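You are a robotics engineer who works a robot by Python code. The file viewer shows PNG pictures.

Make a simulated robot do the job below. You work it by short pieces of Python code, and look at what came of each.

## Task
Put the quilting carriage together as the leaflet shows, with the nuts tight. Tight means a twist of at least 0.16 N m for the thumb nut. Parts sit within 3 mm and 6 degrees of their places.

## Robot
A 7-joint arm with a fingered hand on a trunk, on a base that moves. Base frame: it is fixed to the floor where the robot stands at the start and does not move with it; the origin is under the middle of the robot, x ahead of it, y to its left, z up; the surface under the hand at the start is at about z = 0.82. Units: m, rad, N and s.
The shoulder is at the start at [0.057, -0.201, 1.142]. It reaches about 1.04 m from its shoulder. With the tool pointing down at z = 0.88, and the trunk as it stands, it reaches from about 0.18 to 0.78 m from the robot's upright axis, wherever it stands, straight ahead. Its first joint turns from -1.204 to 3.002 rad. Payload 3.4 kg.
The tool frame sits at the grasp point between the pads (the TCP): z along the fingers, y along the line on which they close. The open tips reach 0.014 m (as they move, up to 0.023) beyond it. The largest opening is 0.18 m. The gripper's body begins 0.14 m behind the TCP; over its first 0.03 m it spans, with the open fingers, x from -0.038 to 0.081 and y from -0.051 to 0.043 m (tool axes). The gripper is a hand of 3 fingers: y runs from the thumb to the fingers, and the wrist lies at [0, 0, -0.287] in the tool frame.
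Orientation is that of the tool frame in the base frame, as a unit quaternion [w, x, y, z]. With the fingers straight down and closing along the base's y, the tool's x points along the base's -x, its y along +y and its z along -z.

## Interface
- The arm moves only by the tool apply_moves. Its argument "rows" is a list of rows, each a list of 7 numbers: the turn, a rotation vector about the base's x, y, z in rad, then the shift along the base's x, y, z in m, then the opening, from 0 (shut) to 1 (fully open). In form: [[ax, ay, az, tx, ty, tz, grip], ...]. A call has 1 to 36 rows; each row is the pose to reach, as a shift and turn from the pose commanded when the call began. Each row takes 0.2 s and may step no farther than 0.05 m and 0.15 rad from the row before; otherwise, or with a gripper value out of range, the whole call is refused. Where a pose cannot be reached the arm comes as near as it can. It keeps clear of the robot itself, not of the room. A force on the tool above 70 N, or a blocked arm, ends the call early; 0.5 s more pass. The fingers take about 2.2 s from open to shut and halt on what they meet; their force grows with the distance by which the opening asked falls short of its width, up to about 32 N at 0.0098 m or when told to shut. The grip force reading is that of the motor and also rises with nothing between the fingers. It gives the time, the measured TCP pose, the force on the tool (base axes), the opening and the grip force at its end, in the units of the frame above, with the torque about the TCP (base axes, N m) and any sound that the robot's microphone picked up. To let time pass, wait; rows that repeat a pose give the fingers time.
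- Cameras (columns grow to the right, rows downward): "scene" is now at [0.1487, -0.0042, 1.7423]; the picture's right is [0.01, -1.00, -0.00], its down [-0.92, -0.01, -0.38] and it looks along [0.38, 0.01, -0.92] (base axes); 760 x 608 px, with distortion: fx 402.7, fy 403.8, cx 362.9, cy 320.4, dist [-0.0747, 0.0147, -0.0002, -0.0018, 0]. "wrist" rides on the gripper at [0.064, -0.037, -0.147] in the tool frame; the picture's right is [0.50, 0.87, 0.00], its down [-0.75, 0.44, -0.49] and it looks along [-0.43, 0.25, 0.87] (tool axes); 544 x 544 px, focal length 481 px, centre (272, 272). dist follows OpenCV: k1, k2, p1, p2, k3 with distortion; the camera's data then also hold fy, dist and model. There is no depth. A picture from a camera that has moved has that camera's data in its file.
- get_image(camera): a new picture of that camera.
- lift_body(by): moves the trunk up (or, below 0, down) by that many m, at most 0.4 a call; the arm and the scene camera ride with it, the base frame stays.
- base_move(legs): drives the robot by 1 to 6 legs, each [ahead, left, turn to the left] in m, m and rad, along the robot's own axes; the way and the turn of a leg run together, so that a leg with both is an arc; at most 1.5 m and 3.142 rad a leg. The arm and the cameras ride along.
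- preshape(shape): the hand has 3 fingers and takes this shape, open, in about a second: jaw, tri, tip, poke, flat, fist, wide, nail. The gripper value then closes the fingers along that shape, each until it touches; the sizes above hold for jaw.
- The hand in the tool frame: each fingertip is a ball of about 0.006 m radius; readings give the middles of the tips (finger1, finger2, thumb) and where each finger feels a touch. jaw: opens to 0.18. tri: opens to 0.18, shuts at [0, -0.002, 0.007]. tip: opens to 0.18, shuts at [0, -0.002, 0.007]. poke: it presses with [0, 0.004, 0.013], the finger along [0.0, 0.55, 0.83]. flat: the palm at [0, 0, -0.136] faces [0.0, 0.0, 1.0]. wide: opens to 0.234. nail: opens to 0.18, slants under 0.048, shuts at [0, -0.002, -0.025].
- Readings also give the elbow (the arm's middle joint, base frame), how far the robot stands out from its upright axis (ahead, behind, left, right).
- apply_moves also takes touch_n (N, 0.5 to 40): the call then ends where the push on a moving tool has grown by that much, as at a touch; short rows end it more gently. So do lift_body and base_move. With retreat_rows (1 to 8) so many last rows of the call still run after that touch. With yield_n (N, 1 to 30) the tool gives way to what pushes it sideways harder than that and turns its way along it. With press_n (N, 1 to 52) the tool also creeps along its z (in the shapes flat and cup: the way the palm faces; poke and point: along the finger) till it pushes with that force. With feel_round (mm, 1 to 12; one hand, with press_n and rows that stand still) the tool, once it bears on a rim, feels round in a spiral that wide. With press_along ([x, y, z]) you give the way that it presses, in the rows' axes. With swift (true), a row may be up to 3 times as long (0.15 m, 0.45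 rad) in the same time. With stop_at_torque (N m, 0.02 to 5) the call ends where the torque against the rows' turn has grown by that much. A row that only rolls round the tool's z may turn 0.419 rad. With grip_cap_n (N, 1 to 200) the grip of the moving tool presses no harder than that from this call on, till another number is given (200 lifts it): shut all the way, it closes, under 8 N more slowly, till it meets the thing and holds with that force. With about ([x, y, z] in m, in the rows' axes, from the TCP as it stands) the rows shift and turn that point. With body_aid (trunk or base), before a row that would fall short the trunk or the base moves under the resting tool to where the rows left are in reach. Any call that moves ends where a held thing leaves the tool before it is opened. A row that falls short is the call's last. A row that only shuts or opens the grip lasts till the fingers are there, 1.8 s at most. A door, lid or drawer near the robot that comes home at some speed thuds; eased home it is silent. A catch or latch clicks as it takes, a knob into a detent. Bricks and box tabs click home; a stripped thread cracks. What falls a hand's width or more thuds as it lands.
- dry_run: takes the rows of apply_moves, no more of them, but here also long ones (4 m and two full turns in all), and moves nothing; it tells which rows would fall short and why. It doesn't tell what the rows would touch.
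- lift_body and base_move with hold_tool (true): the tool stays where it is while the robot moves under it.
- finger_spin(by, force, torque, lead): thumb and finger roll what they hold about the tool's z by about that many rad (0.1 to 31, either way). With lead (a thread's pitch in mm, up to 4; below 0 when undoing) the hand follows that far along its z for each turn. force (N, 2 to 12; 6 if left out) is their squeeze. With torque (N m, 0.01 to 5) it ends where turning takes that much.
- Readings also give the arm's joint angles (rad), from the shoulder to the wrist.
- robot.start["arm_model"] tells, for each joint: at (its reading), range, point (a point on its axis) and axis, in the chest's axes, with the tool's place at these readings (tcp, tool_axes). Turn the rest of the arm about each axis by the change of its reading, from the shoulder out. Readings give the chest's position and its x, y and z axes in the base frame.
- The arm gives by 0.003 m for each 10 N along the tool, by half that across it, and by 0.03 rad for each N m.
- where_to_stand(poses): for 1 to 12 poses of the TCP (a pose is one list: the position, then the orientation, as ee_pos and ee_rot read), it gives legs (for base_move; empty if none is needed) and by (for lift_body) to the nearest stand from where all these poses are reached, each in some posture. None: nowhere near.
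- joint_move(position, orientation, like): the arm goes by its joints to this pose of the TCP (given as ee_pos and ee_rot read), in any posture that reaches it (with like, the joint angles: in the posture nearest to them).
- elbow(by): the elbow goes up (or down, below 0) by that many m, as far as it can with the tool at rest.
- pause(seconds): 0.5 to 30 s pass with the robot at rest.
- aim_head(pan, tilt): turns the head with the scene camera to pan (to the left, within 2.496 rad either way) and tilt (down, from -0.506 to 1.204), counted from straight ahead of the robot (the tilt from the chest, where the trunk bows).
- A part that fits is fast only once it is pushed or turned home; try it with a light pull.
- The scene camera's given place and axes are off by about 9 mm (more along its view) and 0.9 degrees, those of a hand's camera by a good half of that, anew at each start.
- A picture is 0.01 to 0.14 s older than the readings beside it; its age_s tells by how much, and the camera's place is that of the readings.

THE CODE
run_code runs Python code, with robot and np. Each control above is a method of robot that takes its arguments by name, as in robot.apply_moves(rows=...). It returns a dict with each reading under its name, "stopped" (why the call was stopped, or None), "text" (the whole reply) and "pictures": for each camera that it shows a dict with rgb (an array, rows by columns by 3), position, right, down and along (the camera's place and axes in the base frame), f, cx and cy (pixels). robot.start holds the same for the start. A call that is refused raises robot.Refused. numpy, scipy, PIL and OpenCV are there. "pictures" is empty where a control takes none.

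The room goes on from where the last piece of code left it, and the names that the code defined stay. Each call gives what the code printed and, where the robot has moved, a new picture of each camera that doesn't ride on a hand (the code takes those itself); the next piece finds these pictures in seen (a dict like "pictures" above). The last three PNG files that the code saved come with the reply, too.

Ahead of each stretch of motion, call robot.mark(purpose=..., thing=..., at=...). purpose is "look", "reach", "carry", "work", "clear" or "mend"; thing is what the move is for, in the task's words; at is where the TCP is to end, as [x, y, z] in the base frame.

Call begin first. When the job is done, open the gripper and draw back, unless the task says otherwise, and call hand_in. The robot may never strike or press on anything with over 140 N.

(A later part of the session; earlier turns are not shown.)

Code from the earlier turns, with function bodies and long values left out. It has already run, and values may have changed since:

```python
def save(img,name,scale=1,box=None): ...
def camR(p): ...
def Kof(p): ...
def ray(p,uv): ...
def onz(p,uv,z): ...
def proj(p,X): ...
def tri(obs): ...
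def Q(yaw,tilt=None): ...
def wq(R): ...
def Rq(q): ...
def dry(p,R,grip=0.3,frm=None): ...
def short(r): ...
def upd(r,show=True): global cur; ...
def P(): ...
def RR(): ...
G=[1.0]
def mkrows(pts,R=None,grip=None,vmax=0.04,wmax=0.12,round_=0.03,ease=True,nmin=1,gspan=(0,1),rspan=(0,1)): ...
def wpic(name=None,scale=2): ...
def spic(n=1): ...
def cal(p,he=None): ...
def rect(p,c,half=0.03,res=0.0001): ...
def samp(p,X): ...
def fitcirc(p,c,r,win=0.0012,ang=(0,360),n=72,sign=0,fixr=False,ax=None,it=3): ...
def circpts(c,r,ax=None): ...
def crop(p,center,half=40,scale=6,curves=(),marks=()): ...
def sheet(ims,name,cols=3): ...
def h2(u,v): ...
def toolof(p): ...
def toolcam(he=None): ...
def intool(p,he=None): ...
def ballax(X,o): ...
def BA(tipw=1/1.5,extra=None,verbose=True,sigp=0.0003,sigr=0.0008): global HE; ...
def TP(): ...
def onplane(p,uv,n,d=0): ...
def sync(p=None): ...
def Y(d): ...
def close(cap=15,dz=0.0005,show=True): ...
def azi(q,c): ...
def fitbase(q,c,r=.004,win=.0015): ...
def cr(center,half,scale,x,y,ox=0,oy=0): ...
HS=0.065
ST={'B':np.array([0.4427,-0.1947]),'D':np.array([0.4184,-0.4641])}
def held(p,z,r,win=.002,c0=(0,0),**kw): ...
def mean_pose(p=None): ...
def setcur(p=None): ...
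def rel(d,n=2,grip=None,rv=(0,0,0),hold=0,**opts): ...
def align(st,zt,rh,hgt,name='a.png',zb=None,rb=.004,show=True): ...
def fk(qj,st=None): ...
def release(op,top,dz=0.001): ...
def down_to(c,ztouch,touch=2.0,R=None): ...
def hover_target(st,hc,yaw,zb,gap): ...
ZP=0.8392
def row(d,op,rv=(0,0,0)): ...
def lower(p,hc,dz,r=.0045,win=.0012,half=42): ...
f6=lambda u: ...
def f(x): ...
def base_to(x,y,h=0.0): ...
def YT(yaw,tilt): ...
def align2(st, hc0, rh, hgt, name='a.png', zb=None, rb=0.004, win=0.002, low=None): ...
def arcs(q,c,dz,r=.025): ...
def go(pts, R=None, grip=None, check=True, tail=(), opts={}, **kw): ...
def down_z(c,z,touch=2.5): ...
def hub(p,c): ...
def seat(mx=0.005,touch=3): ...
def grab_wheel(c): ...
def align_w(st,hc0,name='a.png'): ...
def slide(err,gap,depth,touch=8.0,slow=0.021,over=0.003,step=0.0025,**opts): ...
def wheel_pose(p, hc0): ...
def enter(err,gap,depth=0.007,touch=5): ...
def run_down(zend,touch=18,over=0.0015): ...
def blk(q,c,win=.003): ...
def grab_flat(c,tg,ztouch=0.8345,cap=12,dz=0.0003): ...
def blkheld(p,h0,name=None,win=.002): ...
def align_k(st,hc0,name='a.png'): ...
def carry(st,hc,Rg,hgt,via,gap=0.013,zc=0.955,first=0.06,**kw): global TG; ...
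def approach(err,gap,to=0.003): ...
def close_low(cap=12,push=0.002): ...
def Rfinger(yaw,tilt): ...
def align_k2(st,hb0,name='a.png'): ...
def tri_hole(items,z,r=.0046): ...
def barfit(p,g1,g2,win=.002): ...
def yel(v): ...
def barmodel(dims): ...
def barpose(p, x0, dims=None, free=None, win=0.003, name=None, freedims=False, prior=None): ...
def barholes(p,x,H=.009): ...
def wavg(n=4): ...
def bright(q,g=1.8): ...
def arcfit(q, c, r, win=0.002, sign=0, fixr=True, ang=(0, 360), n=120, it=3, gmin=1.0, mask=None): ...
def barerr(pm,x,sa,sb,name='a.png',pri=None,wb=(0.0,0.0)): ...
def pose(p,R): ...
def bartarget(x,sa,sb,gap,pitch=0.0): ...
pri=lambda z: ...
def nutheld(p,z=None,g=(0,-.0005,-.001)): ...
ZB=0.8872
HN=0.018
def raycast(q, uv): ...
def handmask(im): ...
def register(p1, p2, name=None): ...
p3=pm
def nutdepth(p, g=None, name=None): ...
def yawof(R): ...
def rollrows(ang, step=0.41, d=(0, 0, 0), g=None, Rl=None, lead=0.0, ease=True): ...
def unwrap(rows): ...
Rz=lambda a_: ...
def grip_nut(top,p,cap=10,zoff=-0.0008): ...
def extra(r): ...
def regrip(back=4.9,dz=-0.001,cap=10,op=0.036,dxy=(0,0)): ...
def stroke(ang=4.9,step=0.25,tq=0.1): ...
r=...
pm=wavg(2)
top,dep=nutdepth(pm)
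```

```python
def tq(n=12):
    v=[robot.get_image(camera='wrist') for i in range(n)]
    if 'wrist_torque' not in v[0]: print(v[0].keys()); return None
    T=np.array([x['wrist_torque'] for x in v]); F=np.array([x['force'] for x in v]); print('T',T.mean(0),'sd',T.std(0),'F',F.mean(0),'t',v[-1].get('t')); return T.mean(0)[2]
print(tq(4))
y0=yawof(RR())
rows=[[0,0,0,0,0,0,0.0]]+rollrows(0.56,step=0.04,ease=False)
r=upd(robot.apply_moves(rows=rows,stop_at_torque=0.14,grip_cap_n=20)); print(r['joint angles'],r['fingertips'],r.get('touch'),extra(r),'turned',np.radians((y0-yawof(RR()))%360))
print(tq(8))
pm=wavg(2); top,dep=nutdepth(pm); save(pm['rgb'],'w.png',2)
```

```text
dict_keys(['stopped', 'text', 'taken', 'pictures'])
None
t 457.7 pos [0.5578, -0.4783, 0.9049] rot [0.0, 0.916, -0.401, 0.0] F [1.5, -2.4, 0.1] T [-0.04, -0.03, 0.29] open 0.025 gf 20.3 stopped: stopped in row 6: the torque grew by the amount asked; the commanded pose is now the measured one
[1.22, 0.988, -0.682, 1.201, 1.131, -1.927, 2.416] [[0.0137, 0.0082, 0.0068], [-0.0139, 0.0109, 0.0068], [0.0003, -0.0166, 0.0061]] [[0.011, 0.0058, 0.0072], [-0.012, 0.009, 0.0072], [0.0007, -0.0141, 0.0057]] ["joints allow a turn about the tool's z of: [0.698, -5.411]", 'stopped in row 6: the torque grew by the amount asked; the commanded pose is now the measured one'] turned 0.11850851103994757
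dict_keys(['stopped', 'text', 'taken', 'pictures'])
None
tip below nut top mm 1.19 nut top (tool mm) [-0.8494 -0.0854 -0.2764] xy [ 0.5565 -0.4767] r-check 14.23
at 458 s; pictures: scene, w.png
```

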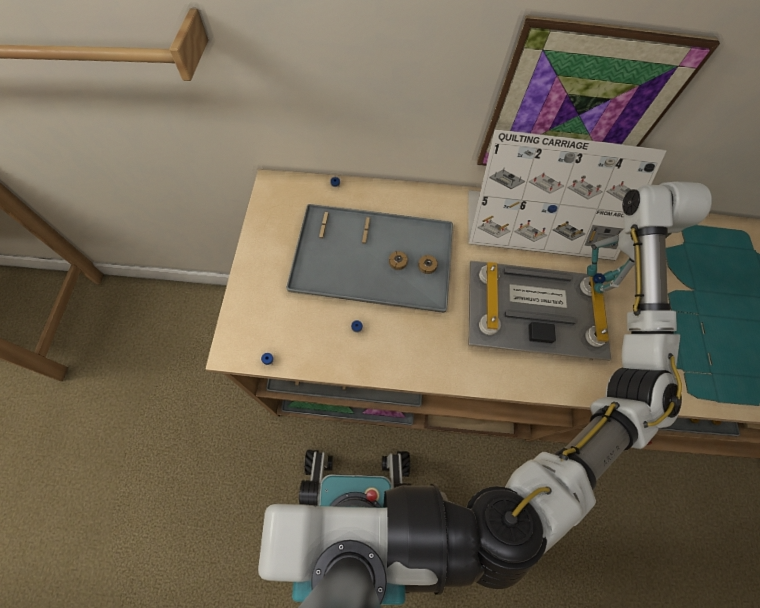

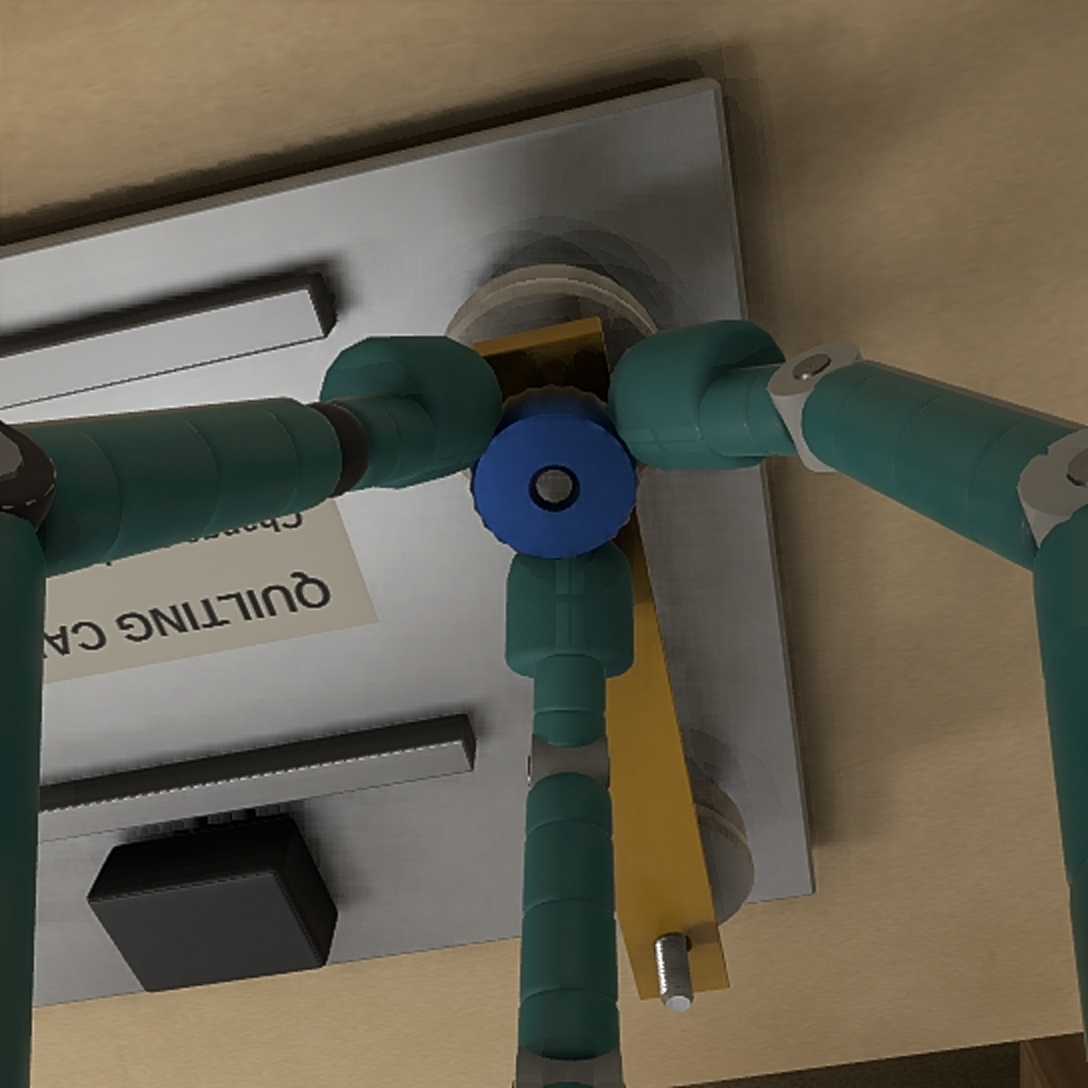

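```python
robot.mark(purpose='clear',thing='blue thumb nut',at=[0.5578,-0.478,0.95])
g=0.042/0.18
r=upd(robot.apply_moves(rows=[[0,0,0,0,0,0,g],[0,0,0.02,0,0,0.001,g]])); G[0]=g; print(r.get('touch'),extra(r))
pC=wavg(2); nutdepth(pC)
assert not r.get('touch')
TG=np.array([0.4397,0.1337,0.868])
robot.mark(purpose='reach',thing='blue thumb nut',at=[0.4397,0.1337,0.8385])
setcur(); p0=P()
r=go([p0+[0,0,0.05],(0.47,-0.1,0.95),np.r_[TG[:2],0.91],TG],Y(-100),g,round_=0.035,vmax=0.047,wmax=0.14,rspan=(0.0,0.92),tail=(0.005,0.003)); print(r['joint angles'])
def nuttable(p,c0,ztop=0.839):
    q=cal(p); t,R=toolof(p); dz=(mean_pose(p)-t)[2]
    c,r_,e=fitcirc(q,np.r_[c0[:2],ztop-dz],.0043,win=.003,sign=1,fixr=True,it=4); c,r_,e=fitcirc(q,c,.0043,win=.001,sign=1); print('nut',c,round(r_*1e3,2),round(e,2),R.T@(c-t)*1e3); return c
pm=wavg(2); save(pm['rgb'],'w.png',2); c=nuttable(pm,TG)
```

```text
t 459.4 pos [0.5574, -0.4779, 0.9058] rot [-0.001, 0.918, -0.396, -0.001] F [0.2, 0.0, 0.1] T [0.01, -0.01, 0.03] open 0.0409 gf 0.0 stopped: None
None ["joints allow a turn about the tool's z of: [0.698, -5.411]"]
tip below nut top mm 1.1 nut top (tool mm) [-0.5039 -0.06    0.9983] xy [ 0.5574 -0.4773] r-check 13.95
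t 464.7 pos [0.439, 0.1334, 0.8677] rot [-0.003, 0.765, 0.644, 0.002] F [0.4, 0.6, 0.4] T [0.0, -0.03, 0.02] open 0.0406 gf 0.0 stopped: None
   off target mm [-0.7 -0.3 -0.3]
[1.503, 0.483, -1.415, 2.11, 1.478, -1.709, 1.777]
nut [0.4399 0.1327 0.8391] 4.08 0.21 [ 0.0277  1.0212 28.8437]
at 465 s; pictures: scene, w.png
```

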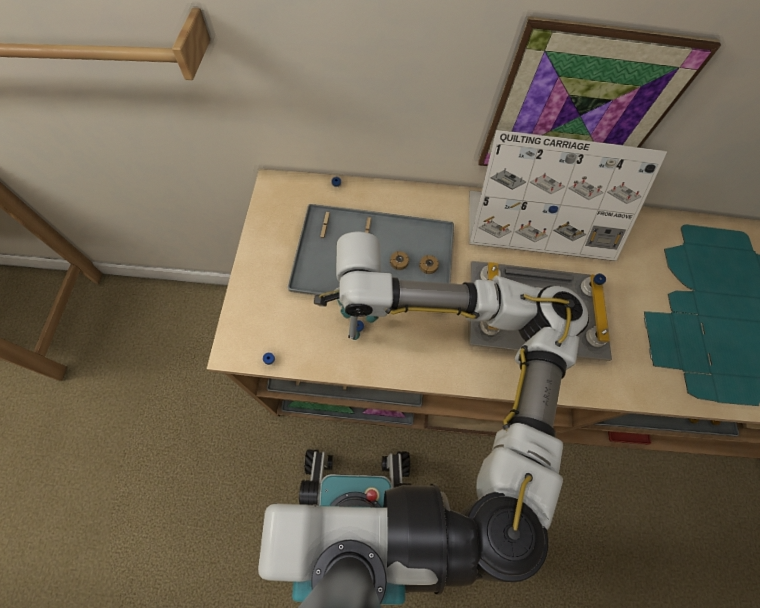

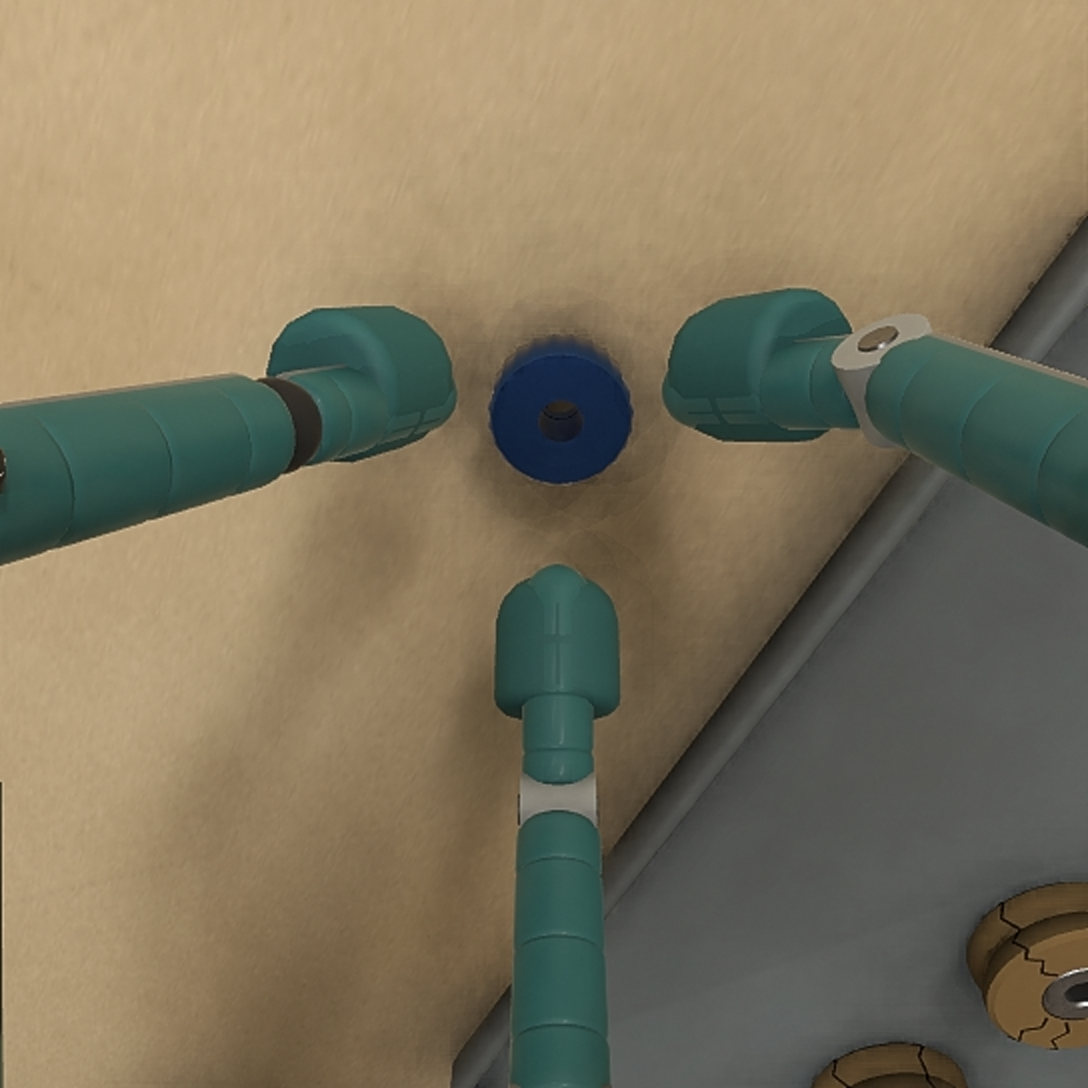

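```python
r=down_z(c,0.8388)
r=upd(robot.apply_moves(rows=[[0,0,0,0,0,0,0.0]]*3,grip_cap_n=10)); G[0]=0.0; print(r['fingertips'],r.get('touch'))
def nutfit(p,z,g=(-.0005,-.0005),name=None):
    # nut's top centre in the tool frame at tool height z, from hole and rim edges of its top face
    q=cal(p); t,R=toolof(p); ax=R@np.diag([1,-1,-1.]); c0=t+R@np.r_[g,z]
    qb=dict(q,rgb=np.repeat((q['rgb'][...,2:3].astype(float)-.5*q['rgb'][...,0:1]),3,2))
    c1,r1,e1=fitcirc(qb,c0,.0043,win=.002,sign=1,ax=ax,it=4)
    print('hole',R.T@(c1-t)*1e3,'r',round(r1*1e3,2),round(e1,2))
    if name: sheet([crop(bright(q,2.5),proj(q,c1)+[0,-4],50,6,[circpts(c1,r1,ax),circpts(c1,.0137,ax),circpts(c1+R@[0,0,.018],.0043,ax)])],name,1)
    return R.T@(c1-t)
pm=wavg(3); zt=mean_pose()[2]-0.839; print(zt); hc=nutfit(pm,zt,name='a.png')
for z in (p3,): nutfit(z,-0.0036)
```

```text
t 466.8 pos [0.4383, 0.1339, 0.8391] rot [-0.002, 0.765, 0.644, 0.003] F [-0.6, -0.2, -0.6] T [0.02, 0.03, 0.0] open 0.0406 gf 0.1 stopped: None
t 468.3 pos [0.4383, 0.1338, 0.8389] rot [-0.003, 0.765, 0.644, 0.002] F [-0.2, -0.1, -0.2] T [0.0, -0.01, 0.04] open 0.0246 gf 9.3 stopped: None
[[0.0164, 0.0094, 0.0068], [-0.0151, 0.0085, 0.0077], [-0.0006, -0.0164, 0.0071]] [[0.0129, 0.0071, 0.0067], [-0.012, 0.0073, 0.0063], [0.0011, -0.0143, 0.0066]]
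-9.119846891936234e-05
hole [ 0.6795  0.4209 -0.0912] r 4.3 0.23
hole [-0.5797 -0.7213 -3.6   ] r 4.34 0.05
at 468 s; pictures: scene, a.png
```

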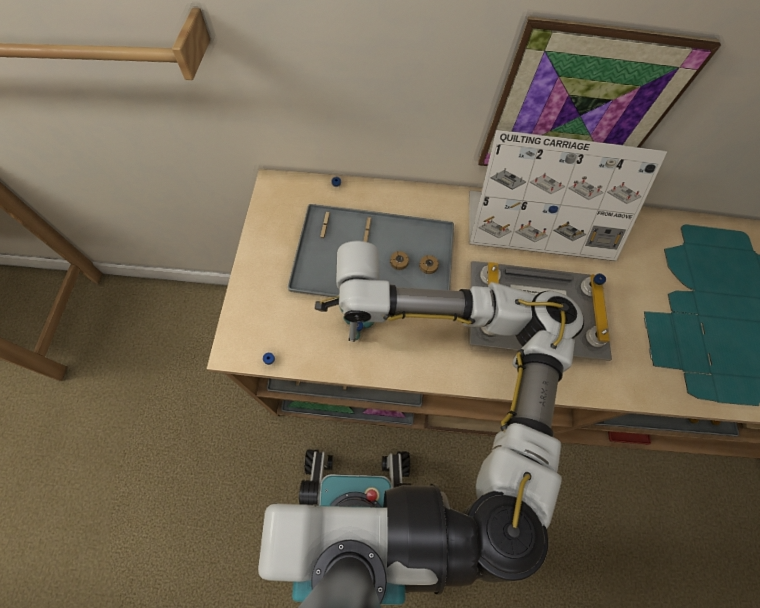

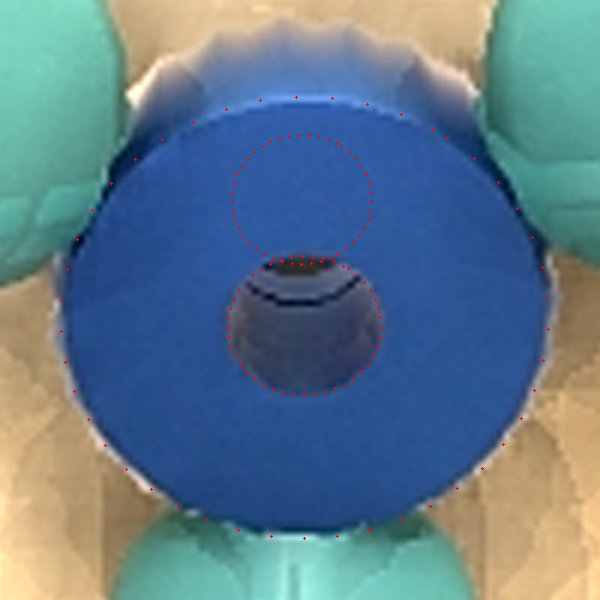

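```python
def studmeas(p,st,hc,name='a.png'):
    q=cal(p); t,R=toolof(p); dz=(mean_pose(p)-t)[2]
    c0=np.r_[ST[st]+(t-mean_pose(p))[:2],ZB-dz]; a_=azi(q,c0)
    ch,_,e=fitcirc(q,c0,.0048,win=.002,ang=(a_-75,a_+75),n=40,fixr=True,sign=1,it=4)
    nb=t+R@(hc+[0,0,HN]); print('bar hole',ch,round(e,2),'map',c0,'nut bottom',nb)
    qq=bright(q,1.8); sheet([crop(qq,proj(q,c0)+[0,5],25,12,[circpts(ch,.0048),circpts(ch+[0,0,.003],.004)]),crop(qq,proj(q,c0)+[0,5],25,12)],name,2)
    return ch,c0,nb,dz
robot.mark(purpose='carry',thing='blue thumb nut',at=[float(ST['D'][0]),float(ST['D'][1]),0.91])
setcur()
r=carry('D',hc,Y(42),HN,[(0.46,-0.02,0.95),(0.45,-0.2,0.955)],gap=0.019,zc=0.958,first=0.06,wmax=0.14)
print(r['joint angles'],r['fingertips'],r.get('touch'))
pm=wavg(); save(pm['rgb'],'w.png',2); hc=nutfit(pm,zt); ch,c0,nb,dz=studmeas(pm,'D',hc)
```

```text
t 474.8 pos [0.4191, -0.4626, 0.9407] rot [0.0, -0.358, 0.934, -0.001] F [0.1, -0.2, 0.6] T [-0.01, 0.04, 0.06] open 0.0254 gf 9.7 stopped: None
   off target mm [ 0.2133  1.3581 -0.4088]
[1.459, 1.501, -1.18, 1.773, 1.583, -1.754, -2.035] [[0.0164, 0.0094, 0.0068], [-0.0151, 0.0085, 0.0077], [0.0002, -0.0178, 0.0071]] [[0.0127, 0.0071, 0.0072], [-0.0123, 0.0075, 0.0071], [0.0012, -0.0137, 0.0075]]
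hole [ 0.6287  0.0697 -0.0912] r 4.31 0.06
bar hole [ 0.4171 -0.4625  0.887 ] 0.26 map [ 0.4186 -0.4638  0.887 ] nut bottom [ 0.4196 -0.4624  0.9224]
at 475 s; pictures: scene, w.png, a.png
```

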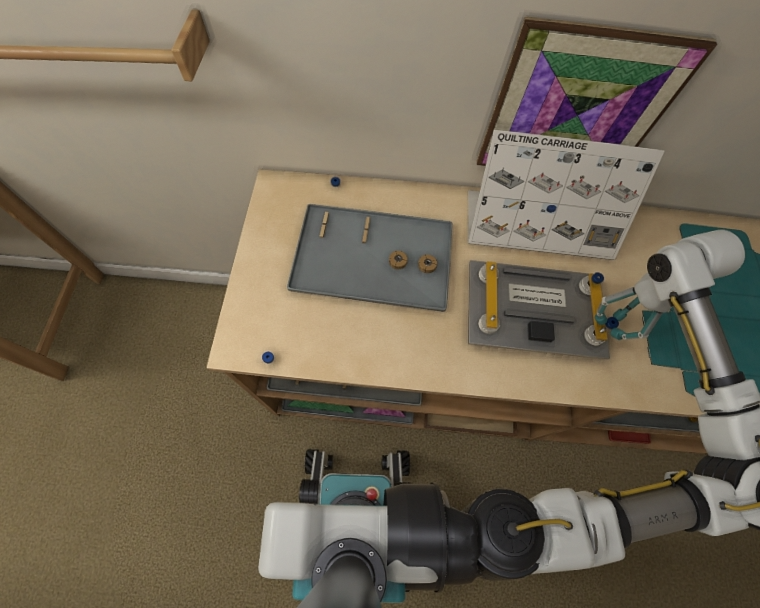

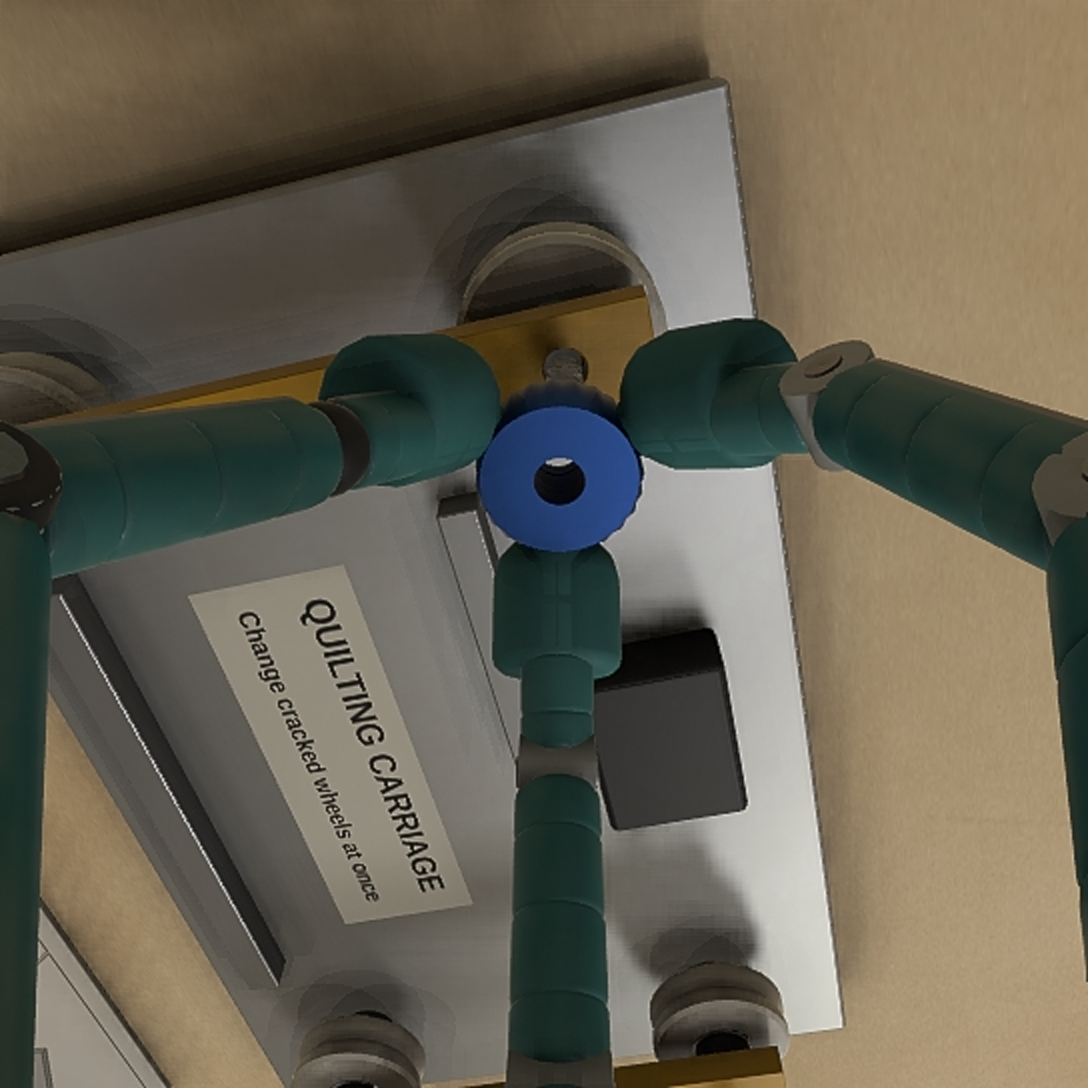

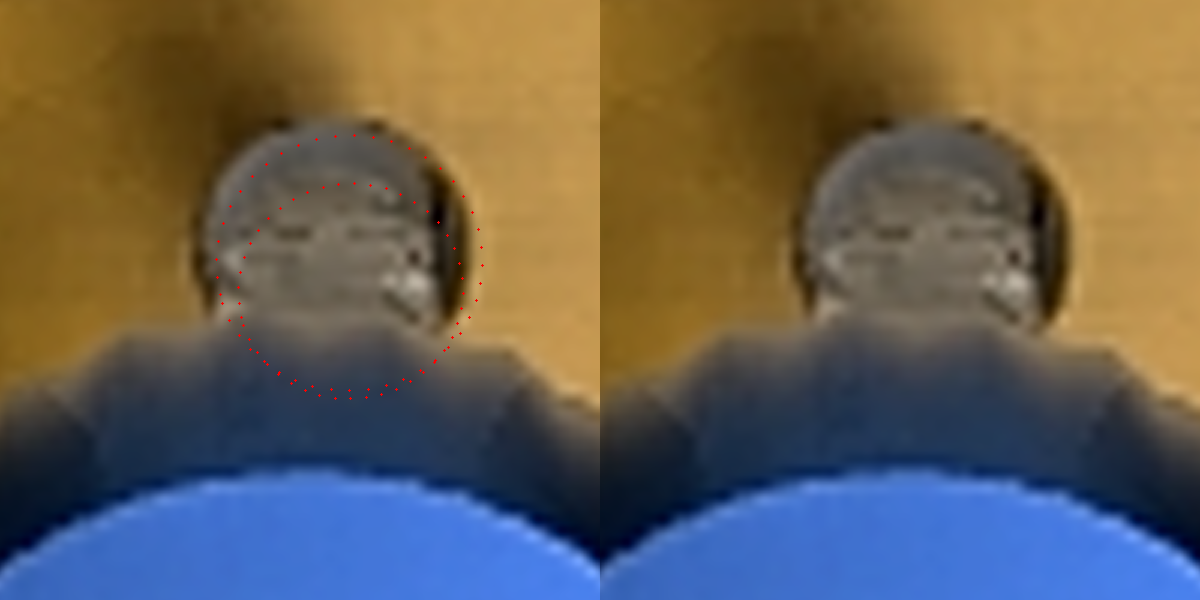

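```python
def studpx(p,c0,xy,dz):
    q=cal(p); cc=np.round(proj(q,c0)+[0,5]); uv=(np.array(xy,float)-5.5)/12-25+cc
    s_=onz(q,np.array([uv]),ZB-dz); return np.r_[s_[:2],ZP+HS-dz]
S1=studpx(pm,c0,(323,252),dz); p1=pm; print(S1,c0)
err=(S1-nb)[:2]; gap=nb[2]-S1[2]; print(err,gap)
def stage2(p1,S1,zt,st):
    pm=wavg(); d=register(p1,pm,'b.png'); t,R=toolof(pm); hc=nutfit(pm,zt); nb=t+R@(hc+[0,0,HN]); err=(S1+d-nb)[:2]; gap=nb[2]-(S1+d)[2]
    em=ST[st]-(mean_pose()+R@(hc+[0,0,HN]))[:2]; print('err',err*1e3,'gap',gap*1e3,'map',em*1e3); return pm,S1+d,err,em,gap
r=approach(err,gap,to=0.0035)
p2,S2,err,em,gap=stage2(p1,S1,zt,'D')
```

```text
[ 0.4179 -0.4633  0.904 ] [ 0.4186 -0.4638  0.887 ]
[-0.0017 -0.0009] 0.01838431931859974
t 476.0 pos [0.4188, -0.4626, 0.9258] rot [0.0, -0.358, 0.934, -0.001] F [-0.5, -0.3, -0.2] T [-0.01, -0.02, 0.02] open 0.0255 gf 9.6 stopped: None
register d mm [-0.9405 -0.571  -0.7231] n [   1  299 1717] res 0.03 sd [0.0292 0.0271 0.0492]
hole [ 0.9161  0.134  -0.0912] r 4.29 0.22
err [-0.6412 -1.6329] gap 4.061762263103508 map [ 0.2946 -1.4243]
at 476 s; pictures: scene, b.png
```

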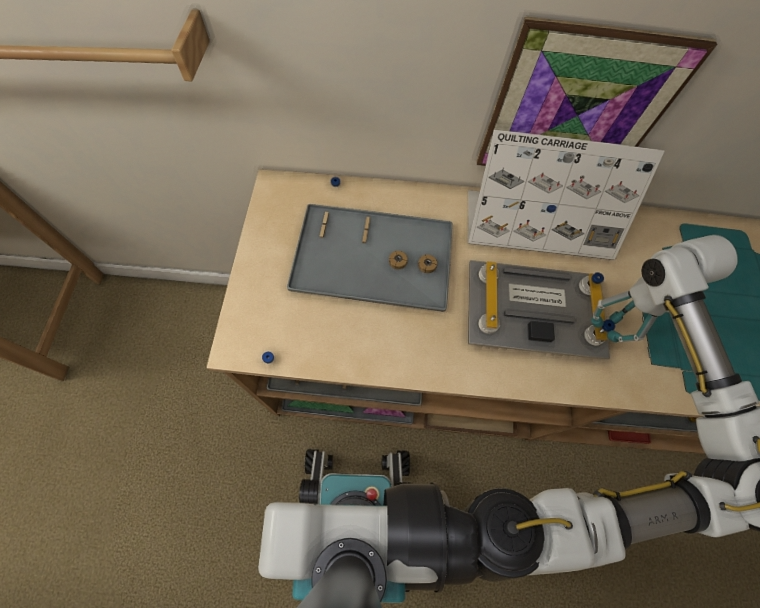

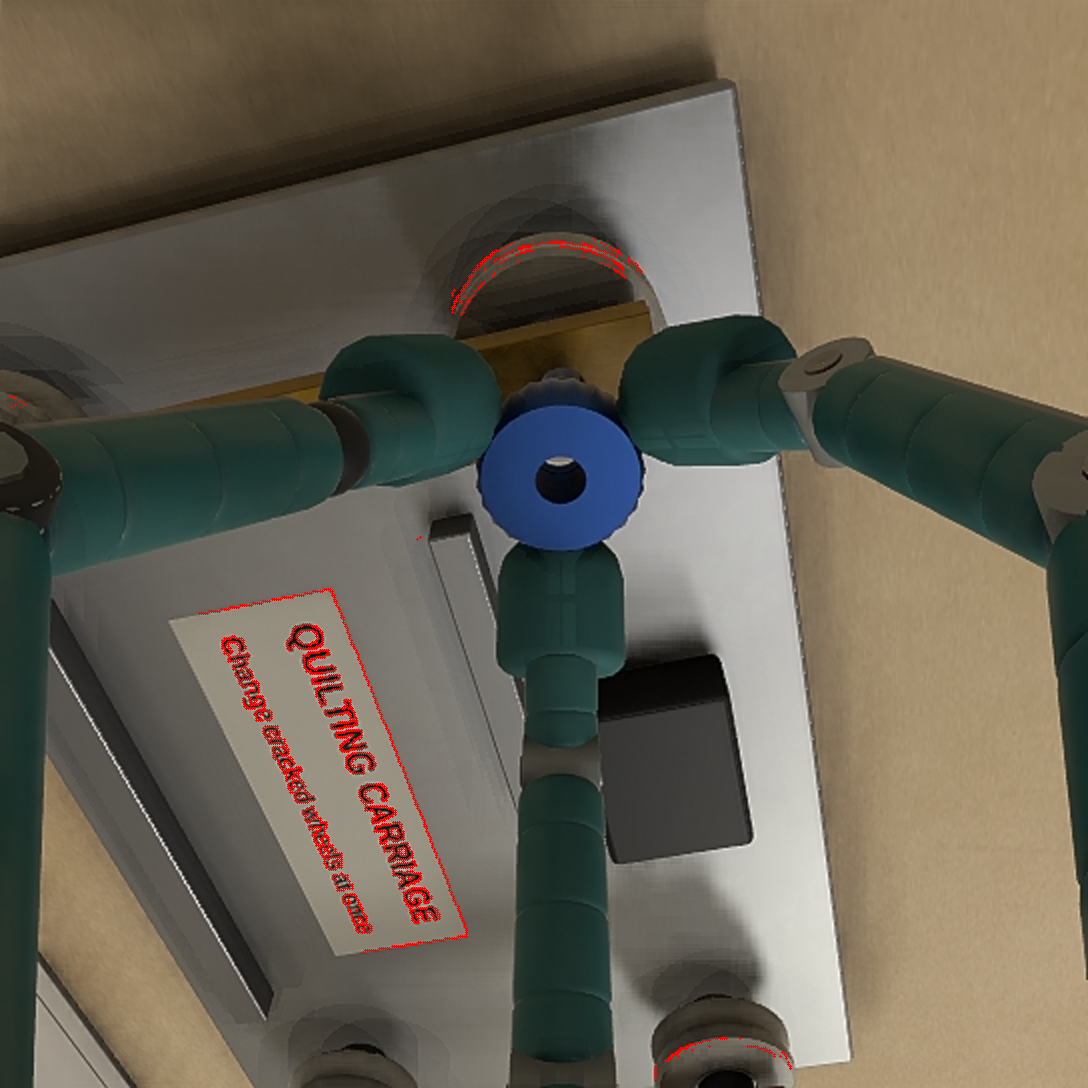

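```python
def nutdown(e,gap):
    zs=[0.0005]+list(np.arange(0.002,gap+0.0155,0.0017))
    r=upd(robot.apply_moves(rows=[[0,0,0,float(e[0]),float(e[1]),-float(z),0.0] for z in zs],touch_n=3)); print(r['fingertips'],r.get('touch'),extra(r)); return r
r=nutdown(0.75*err+0.25*em,gap)
p3,S3,err,em,gap=stage2(p2,S2,zt,'D'); top,dep=nutdepth(p3)
```

```text
t 479.0 pos [0.4178, -0.4657, 0.9109] rot [0.001, -0.359, 0.933, 0.003] F [0.5, 1.1, 0.0] T [0.0, 0.02, -0.02] open 0.0255 gf 10.0 stopped: stopped in row 12: the force on the tool changed by as much as was asked; the commanded pose now lies on the row's line, as far along as the tool got
[[0.0164, 0.0094, 0.0068], [-0.0151, 0.0085, 0.0077], [0.0004, -0.0165, 0.0054]] [[0.0131, 0.0067, 0.0062], [-0.0118, 0.0073, 0.0072], [0.0009, -0.0141, 0.0054]] ["joints allow a turn about the tool's z of: [5.061, -0.873]", "stopped in row 12: the force on the tool changed by as much as was asked; the commanded pose now lies on the row's line, as far along as the tool got"]
register d mm [ 1.2494 -1.3185  1.6313] n [   1  256 1801] res 0.03 sd [0.0256 0.0221 0.0483]
hole [ 0.5164  0.3612 -0.0912] r 4.29 0.16
err [ 0.1137 -0.8093] gap -11.767390686093893 map [0.4707 0.8909]
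tip below nut top mm 6.23 nut top (tool mm) [0.2277 0.5468 0.5442] xy [ 0.4182 -0.4641] r-check 14.14
at 479 s; pictures: scene, b.png
```

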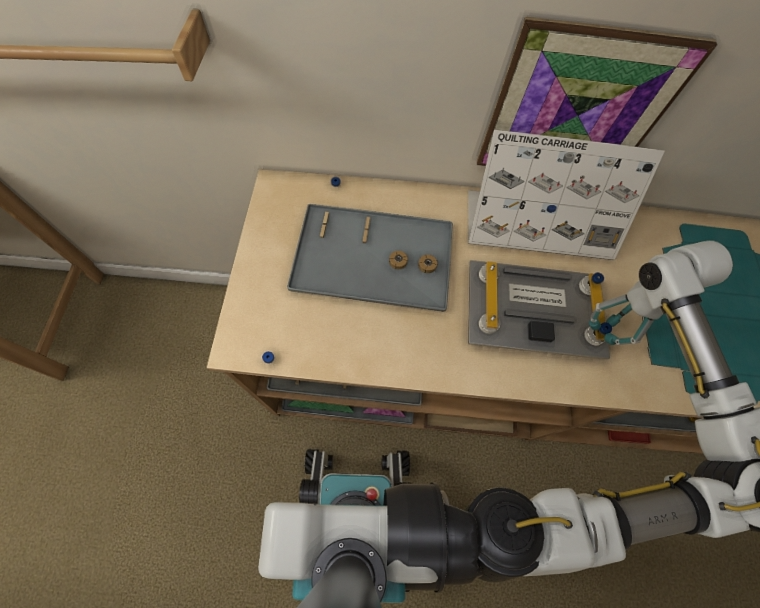

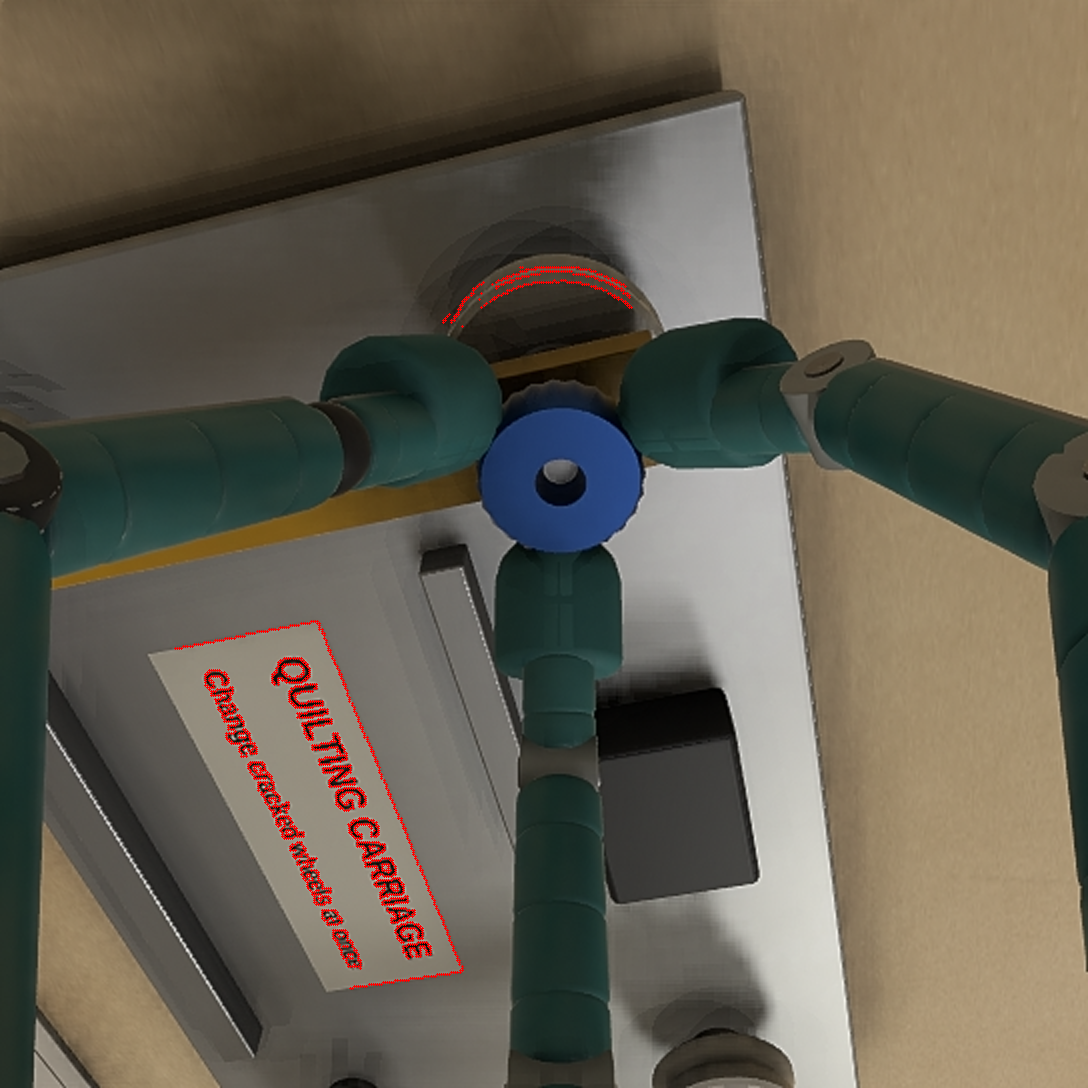

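```python
def stroke(ang=4.9,step=0.25,tq=0.1,lead=0.00125,d=(0,0,0)):
    try:
        rows=unwrap(rollrows(ang,step=step,lead=lead,d=d)); dr=robot.dry_run(rows=rows); assert 'every row' in dr['text'],dr['text']
        r=robot.apply_moves(rows=rows,stop_at_torque=tq)
    except robot.Refused as e:
        print('refused',e); return None
    upd(r); print(r['joint angles'],r['fingertips'],r.get('touch'),extra(r)); return r
robot.mark(purpose='work',thing='blue thumb nut',at=[0.418,-0.464,0.9055])
r=stroke(4.7,step=0.35,tq=0.1,d=(0,0.0002,-0.0004))
pm=wavg(2); top,dep=nutdepth(pm); save(pm['rgb'],'w.png',2)
```

```text
t 482.5 pos [0.4174, -0.4645, 0.9089] rot [-0.001, 0.916, -0.4, -0.004] F [-4.0, 0.3, 0.0] T [-0.03, 0.03, 0.0] open 0.0255 gf 10.1 stopped: None
[1.264, 1.501, -1.068, 1.766, 1.564, -1.681, 2.653] [[0.0147, 0.0093, 0.0073], [-0.0157, 0.0088, 0.0067], [0.0002, -0.0179, 0.0066]] [[0.0121, 0.0071, 0.0064], [-0.0136, 0.0076, 0.0069], [0.0005, -0.0139, 0.0065]] ["joints allow a turn about the tool's z of: [0.349, -5.585]"]
tip below nut top mm 5.32 nut top (tool mm) [-0.2235  0.1191 -0.1871] xy [ 0.4172 -0.4633] r-check 14.06
at 482 s; pictures: scene, w.png
```

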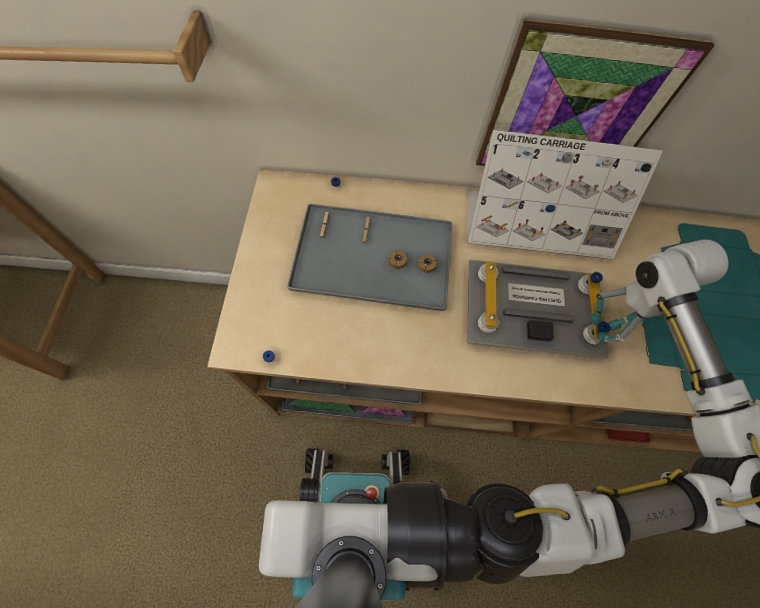

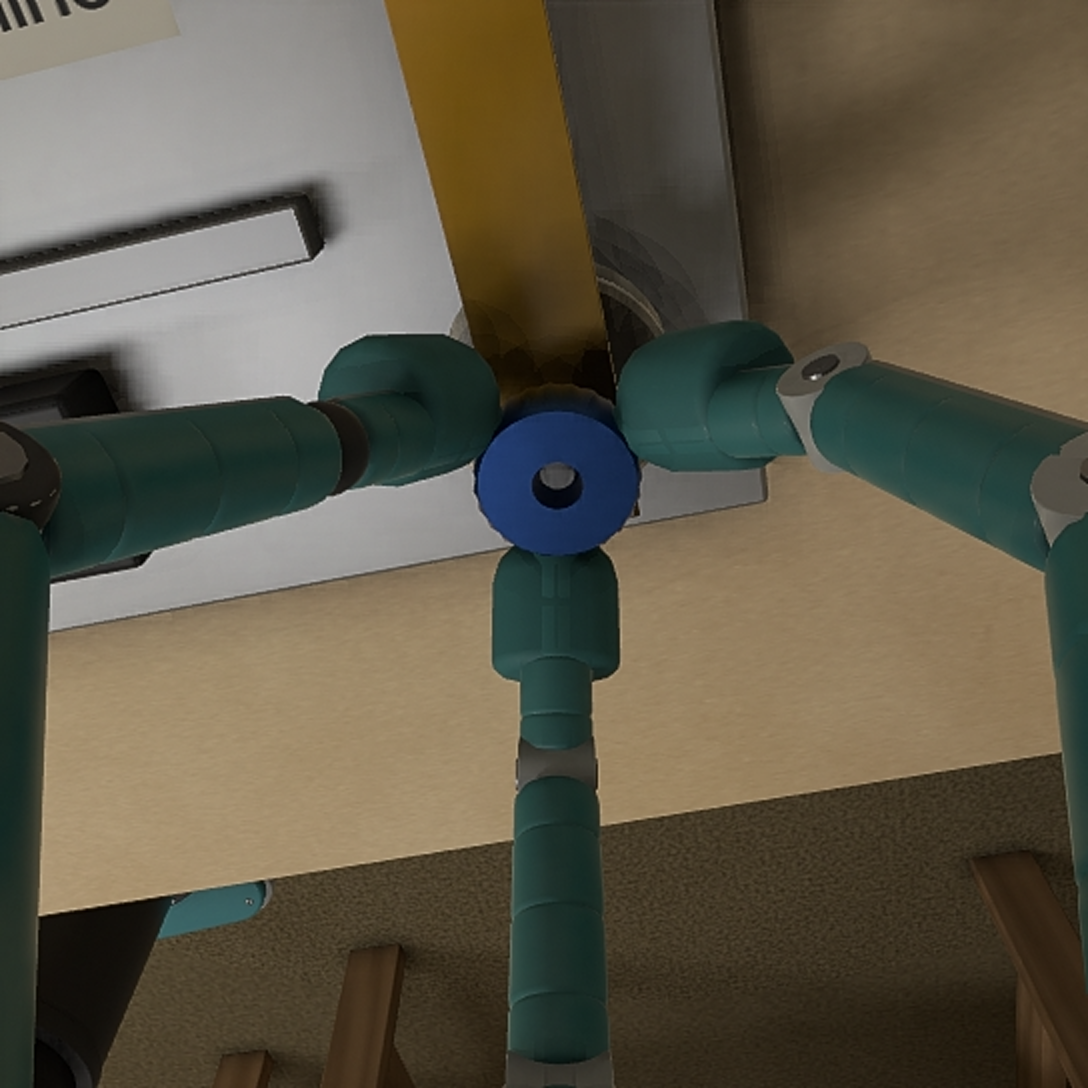

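```python
def rundown(n,first=(0,0),ang=5.3):
    dxy=first
    for k in range(n):
        r=regrip(ang,dz=0.0,dxy=dxy)
        if r['grip_force']<7 or r['stopped']: return False
        r=stroke(ang,step=0.4,tq=0.1)
        pm=wavg(1); top,dep=nutdepth(pm); save(pm['rgb'],'w.png',2)
        if r is None or r['stopped']: return False
        dxy=np.clip(np.array(r['force'][:2])*0.00008,-.0004,.0004)
    return True
print(rundown(3,first=(-0.0004,0)))
```

```text
t 489.1 pos [0.4178, -0.4643, 0.91] rot [0.001, -0.618, 0.786, 0.001] F [0.1, -0.7, -0.1] T [0.01, 0.03, -0.03] open 0.0258 gf 8.2 stopped: None
[1.11, 1.501, -0.922, 1.777, 1.552, -1.676, -2.642] [[0.016, 0.0094, 0.0069], [-0.0157, 0.0088, 0.0067], [0.0009, -0.0188, 0.0062]] [[0.0122, 0.0065, 0.0074], [-0.0125, 0.0081, 0.0074], [0.0001, -0.014, 0.006]]
t 492.8 pos [0.4173, -0.4643, 0.9082] rot [-0.002, 0.916, -0.4, -0.002] F [-0.3, 1.5, 0.7] T [-0.01, 0.0, 0.03] open 0.0252 gf 9.7 stopped: None
[1.028, 1.492, -0.841, 1.77, 1.541, -1.681, 2.651] [[0.0142, 0.0083, 0.0072], [-0.0157, 0.0088, 0.0067], [-0.0005, -0.0178, 0.0072]] [[0.0112, 0.0073, 0.0067], [-0.0128, 0.0078, 0.0072], [0.0, -0.0141, 0.0076]] ["joints allow a turn about the tool's z of: [0.349, -5.585]"]
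tip below nut top mm 4.43 nut top (tool mm) [-0.3346 -0.041  -0.4756] xy [ 0.4183 -0.4634] r-check 14.16
t 498.4 pos [0.4175, -0.465, 0.9074] rot [-0.001, -0.619, 0.785, 0.002] F [-0.6, 1.1, -0.3] T [0.06, 0.03, 0.01] open 0.0239 gf 6.8 stopped: None
[0.969, 1.485, -0.784, 1.768, 1.534, -1.684, -2.648] [[0.0163, 0.0096, 0.0074], [-0.0157, 0.0088, 0.0067], [-0.0005, -0.0178, 0.0072]] [[0.0125, 0.0068, 0.0068], [-0.0131, 0.0073, 0.007], [0.0003, -0.0139, 0.0069]]
False
at 498 s; pictures: scene, w.png
```

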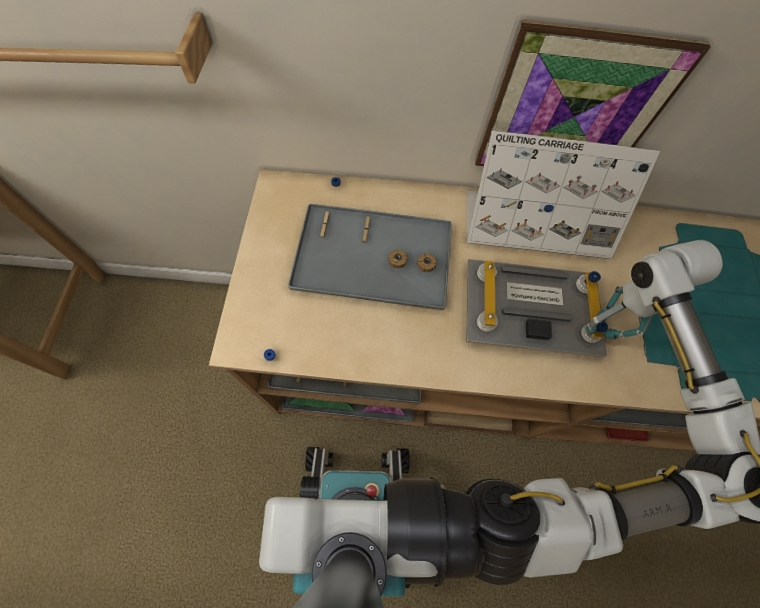

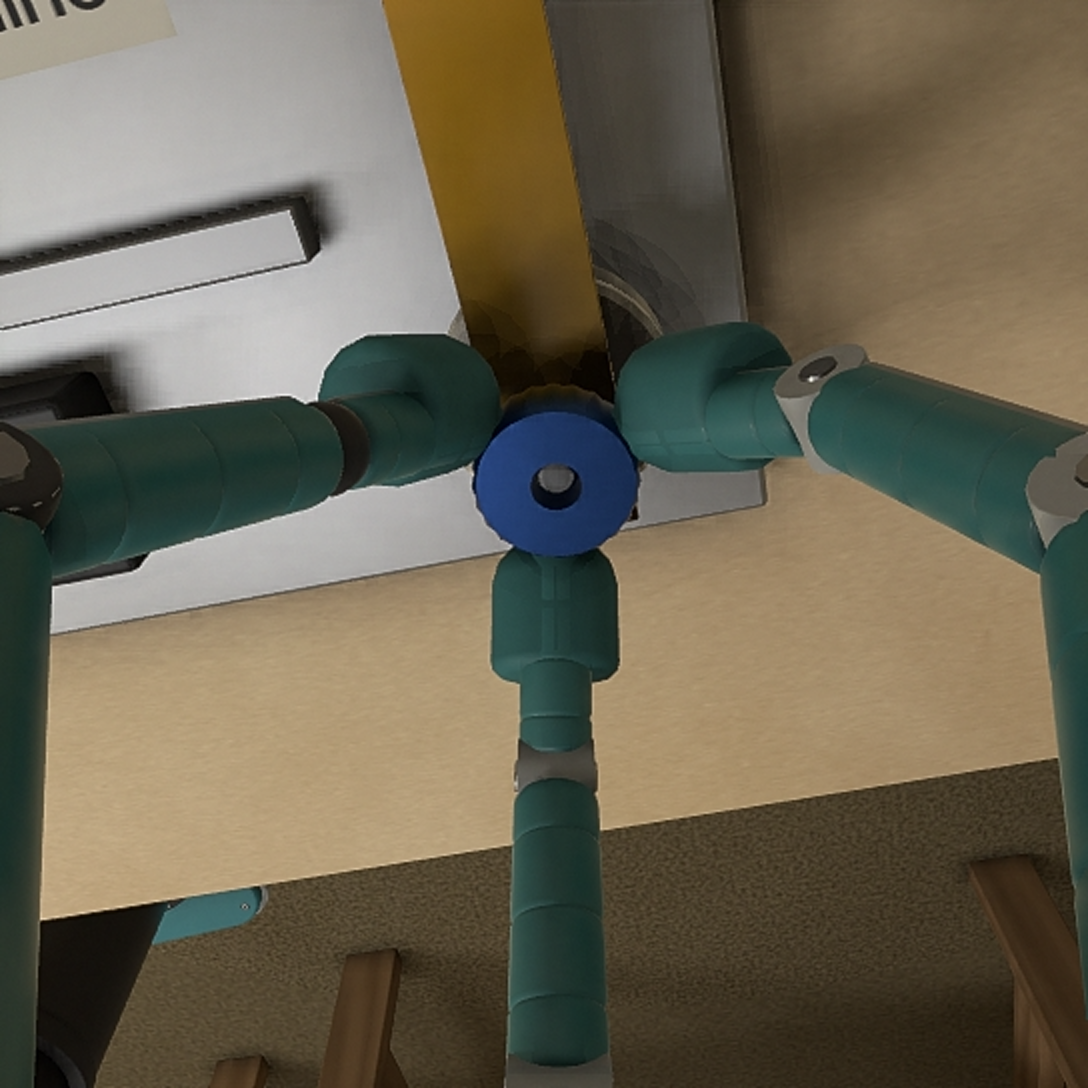

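```python
def rundown(n,first=(0,0),ang=5.3):
    dxy=first
    for k in range(n):
        r=regrip(ang,dz=0.0,dxy=dxy)
        if r['grip_force']<3 or r['stopped']: return False
        r=stroke(ang,step=0.4,tq=0.1)
        pm=wavg(1); top,dep=nutdepth(pm); save(pm['rgb'],'w.png',2)
        if r is None or r['stopped']: return False
        dxy=np.clip(np.array(r['force'][:2])*0.00008,-.0004,.0004)
    return True
r=stroke(5.3,step=0.4,tq=0.1); top,dep=nutdepth(wavg(1))
if not r['stopped']: print(rundown(1))
```

```text
t 501.9 pos [0.4174, -0.4646, 0.9061] rot [-0.001, 0.916, -0.401, -0.003] F [-0.3, 2.0, -0.7] T [0.02, 0.0, 0.02] open 0.0244 gf 9.0 stopped: None
[0.932, 1.48, -0.744, 1.765, 1.531, -1.689, 2.651] [[0.0163, 0.0096, 0.0074], [-0.0157, 0.0088, 0.0067], [-0.0005, -0.0178, 0.0072]] [[0.0118, 0.0065, 0.0067], [-0.0131, 0.0069, 0.0067], [-0.0002, -0.0136, 0.0061]] ["joints allow a turn about the tool's z of: [0.349, -5.585]"]
tip below nut top mm 2.96 nut top (tool mm) [-0.083  -0.1185 -1.0807] xy [ 0.4182 -0.4642] r-check 14.14
t 507.8 pos [0.4177, -0.4661, 0.908] rot [-0.001, -0.62, 0.784, 0.004] F [-0.1, 0.8, 0.4] T [0.05, 0.04, 0.02] open 0.0253 gf 10.4 stopped: None
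[0.906, 1.475, -0.719, 1.761, 1.527, -1.691, -2.655] [[0.0163, 0.0096, 0.0074], [-0.0157, 0.0088, 0.0067], [-0.0005, -0.0173, 0.0061]] [[0.0124, 0.0067, 0.007], [-0.013, 0.0082, 0.0071], [-0.0004, -0.0136, 0.0054]]
t 511.4 pos [0.4184, -0.465, 0.906] rot [-0.002, 0.916, -0.401, -0.003] F [1.1, 1.2, -0.2] T [0.05, 0.02, 0.03] open 0.0264 gf 10.0 stopped: None
[0.859, 1.475, -0.672, 1.765, 1.525, -1.689, 2.651] [[0.0151, 0.0093, 0.0061], [-0.0157, 0.0088, 0.0067], [-0.0005, -0.0173, 0.0061]] [[0.0122, 0.0073, 0.0058], [-0.0115, 0.007, 0.0068], [-0.0007, -0.0131, 0.0061]] ["joints allow a turn about the tool's z of: [0.349, -5.585]"]
tip below nut top mm 2.17 nut top (tool mm) [-0.0899  0.5891 -0.3528] xy [ 0.4169 -0.4631] r-check 14.29
True
at 511 s; pictures: scene, w.png
```

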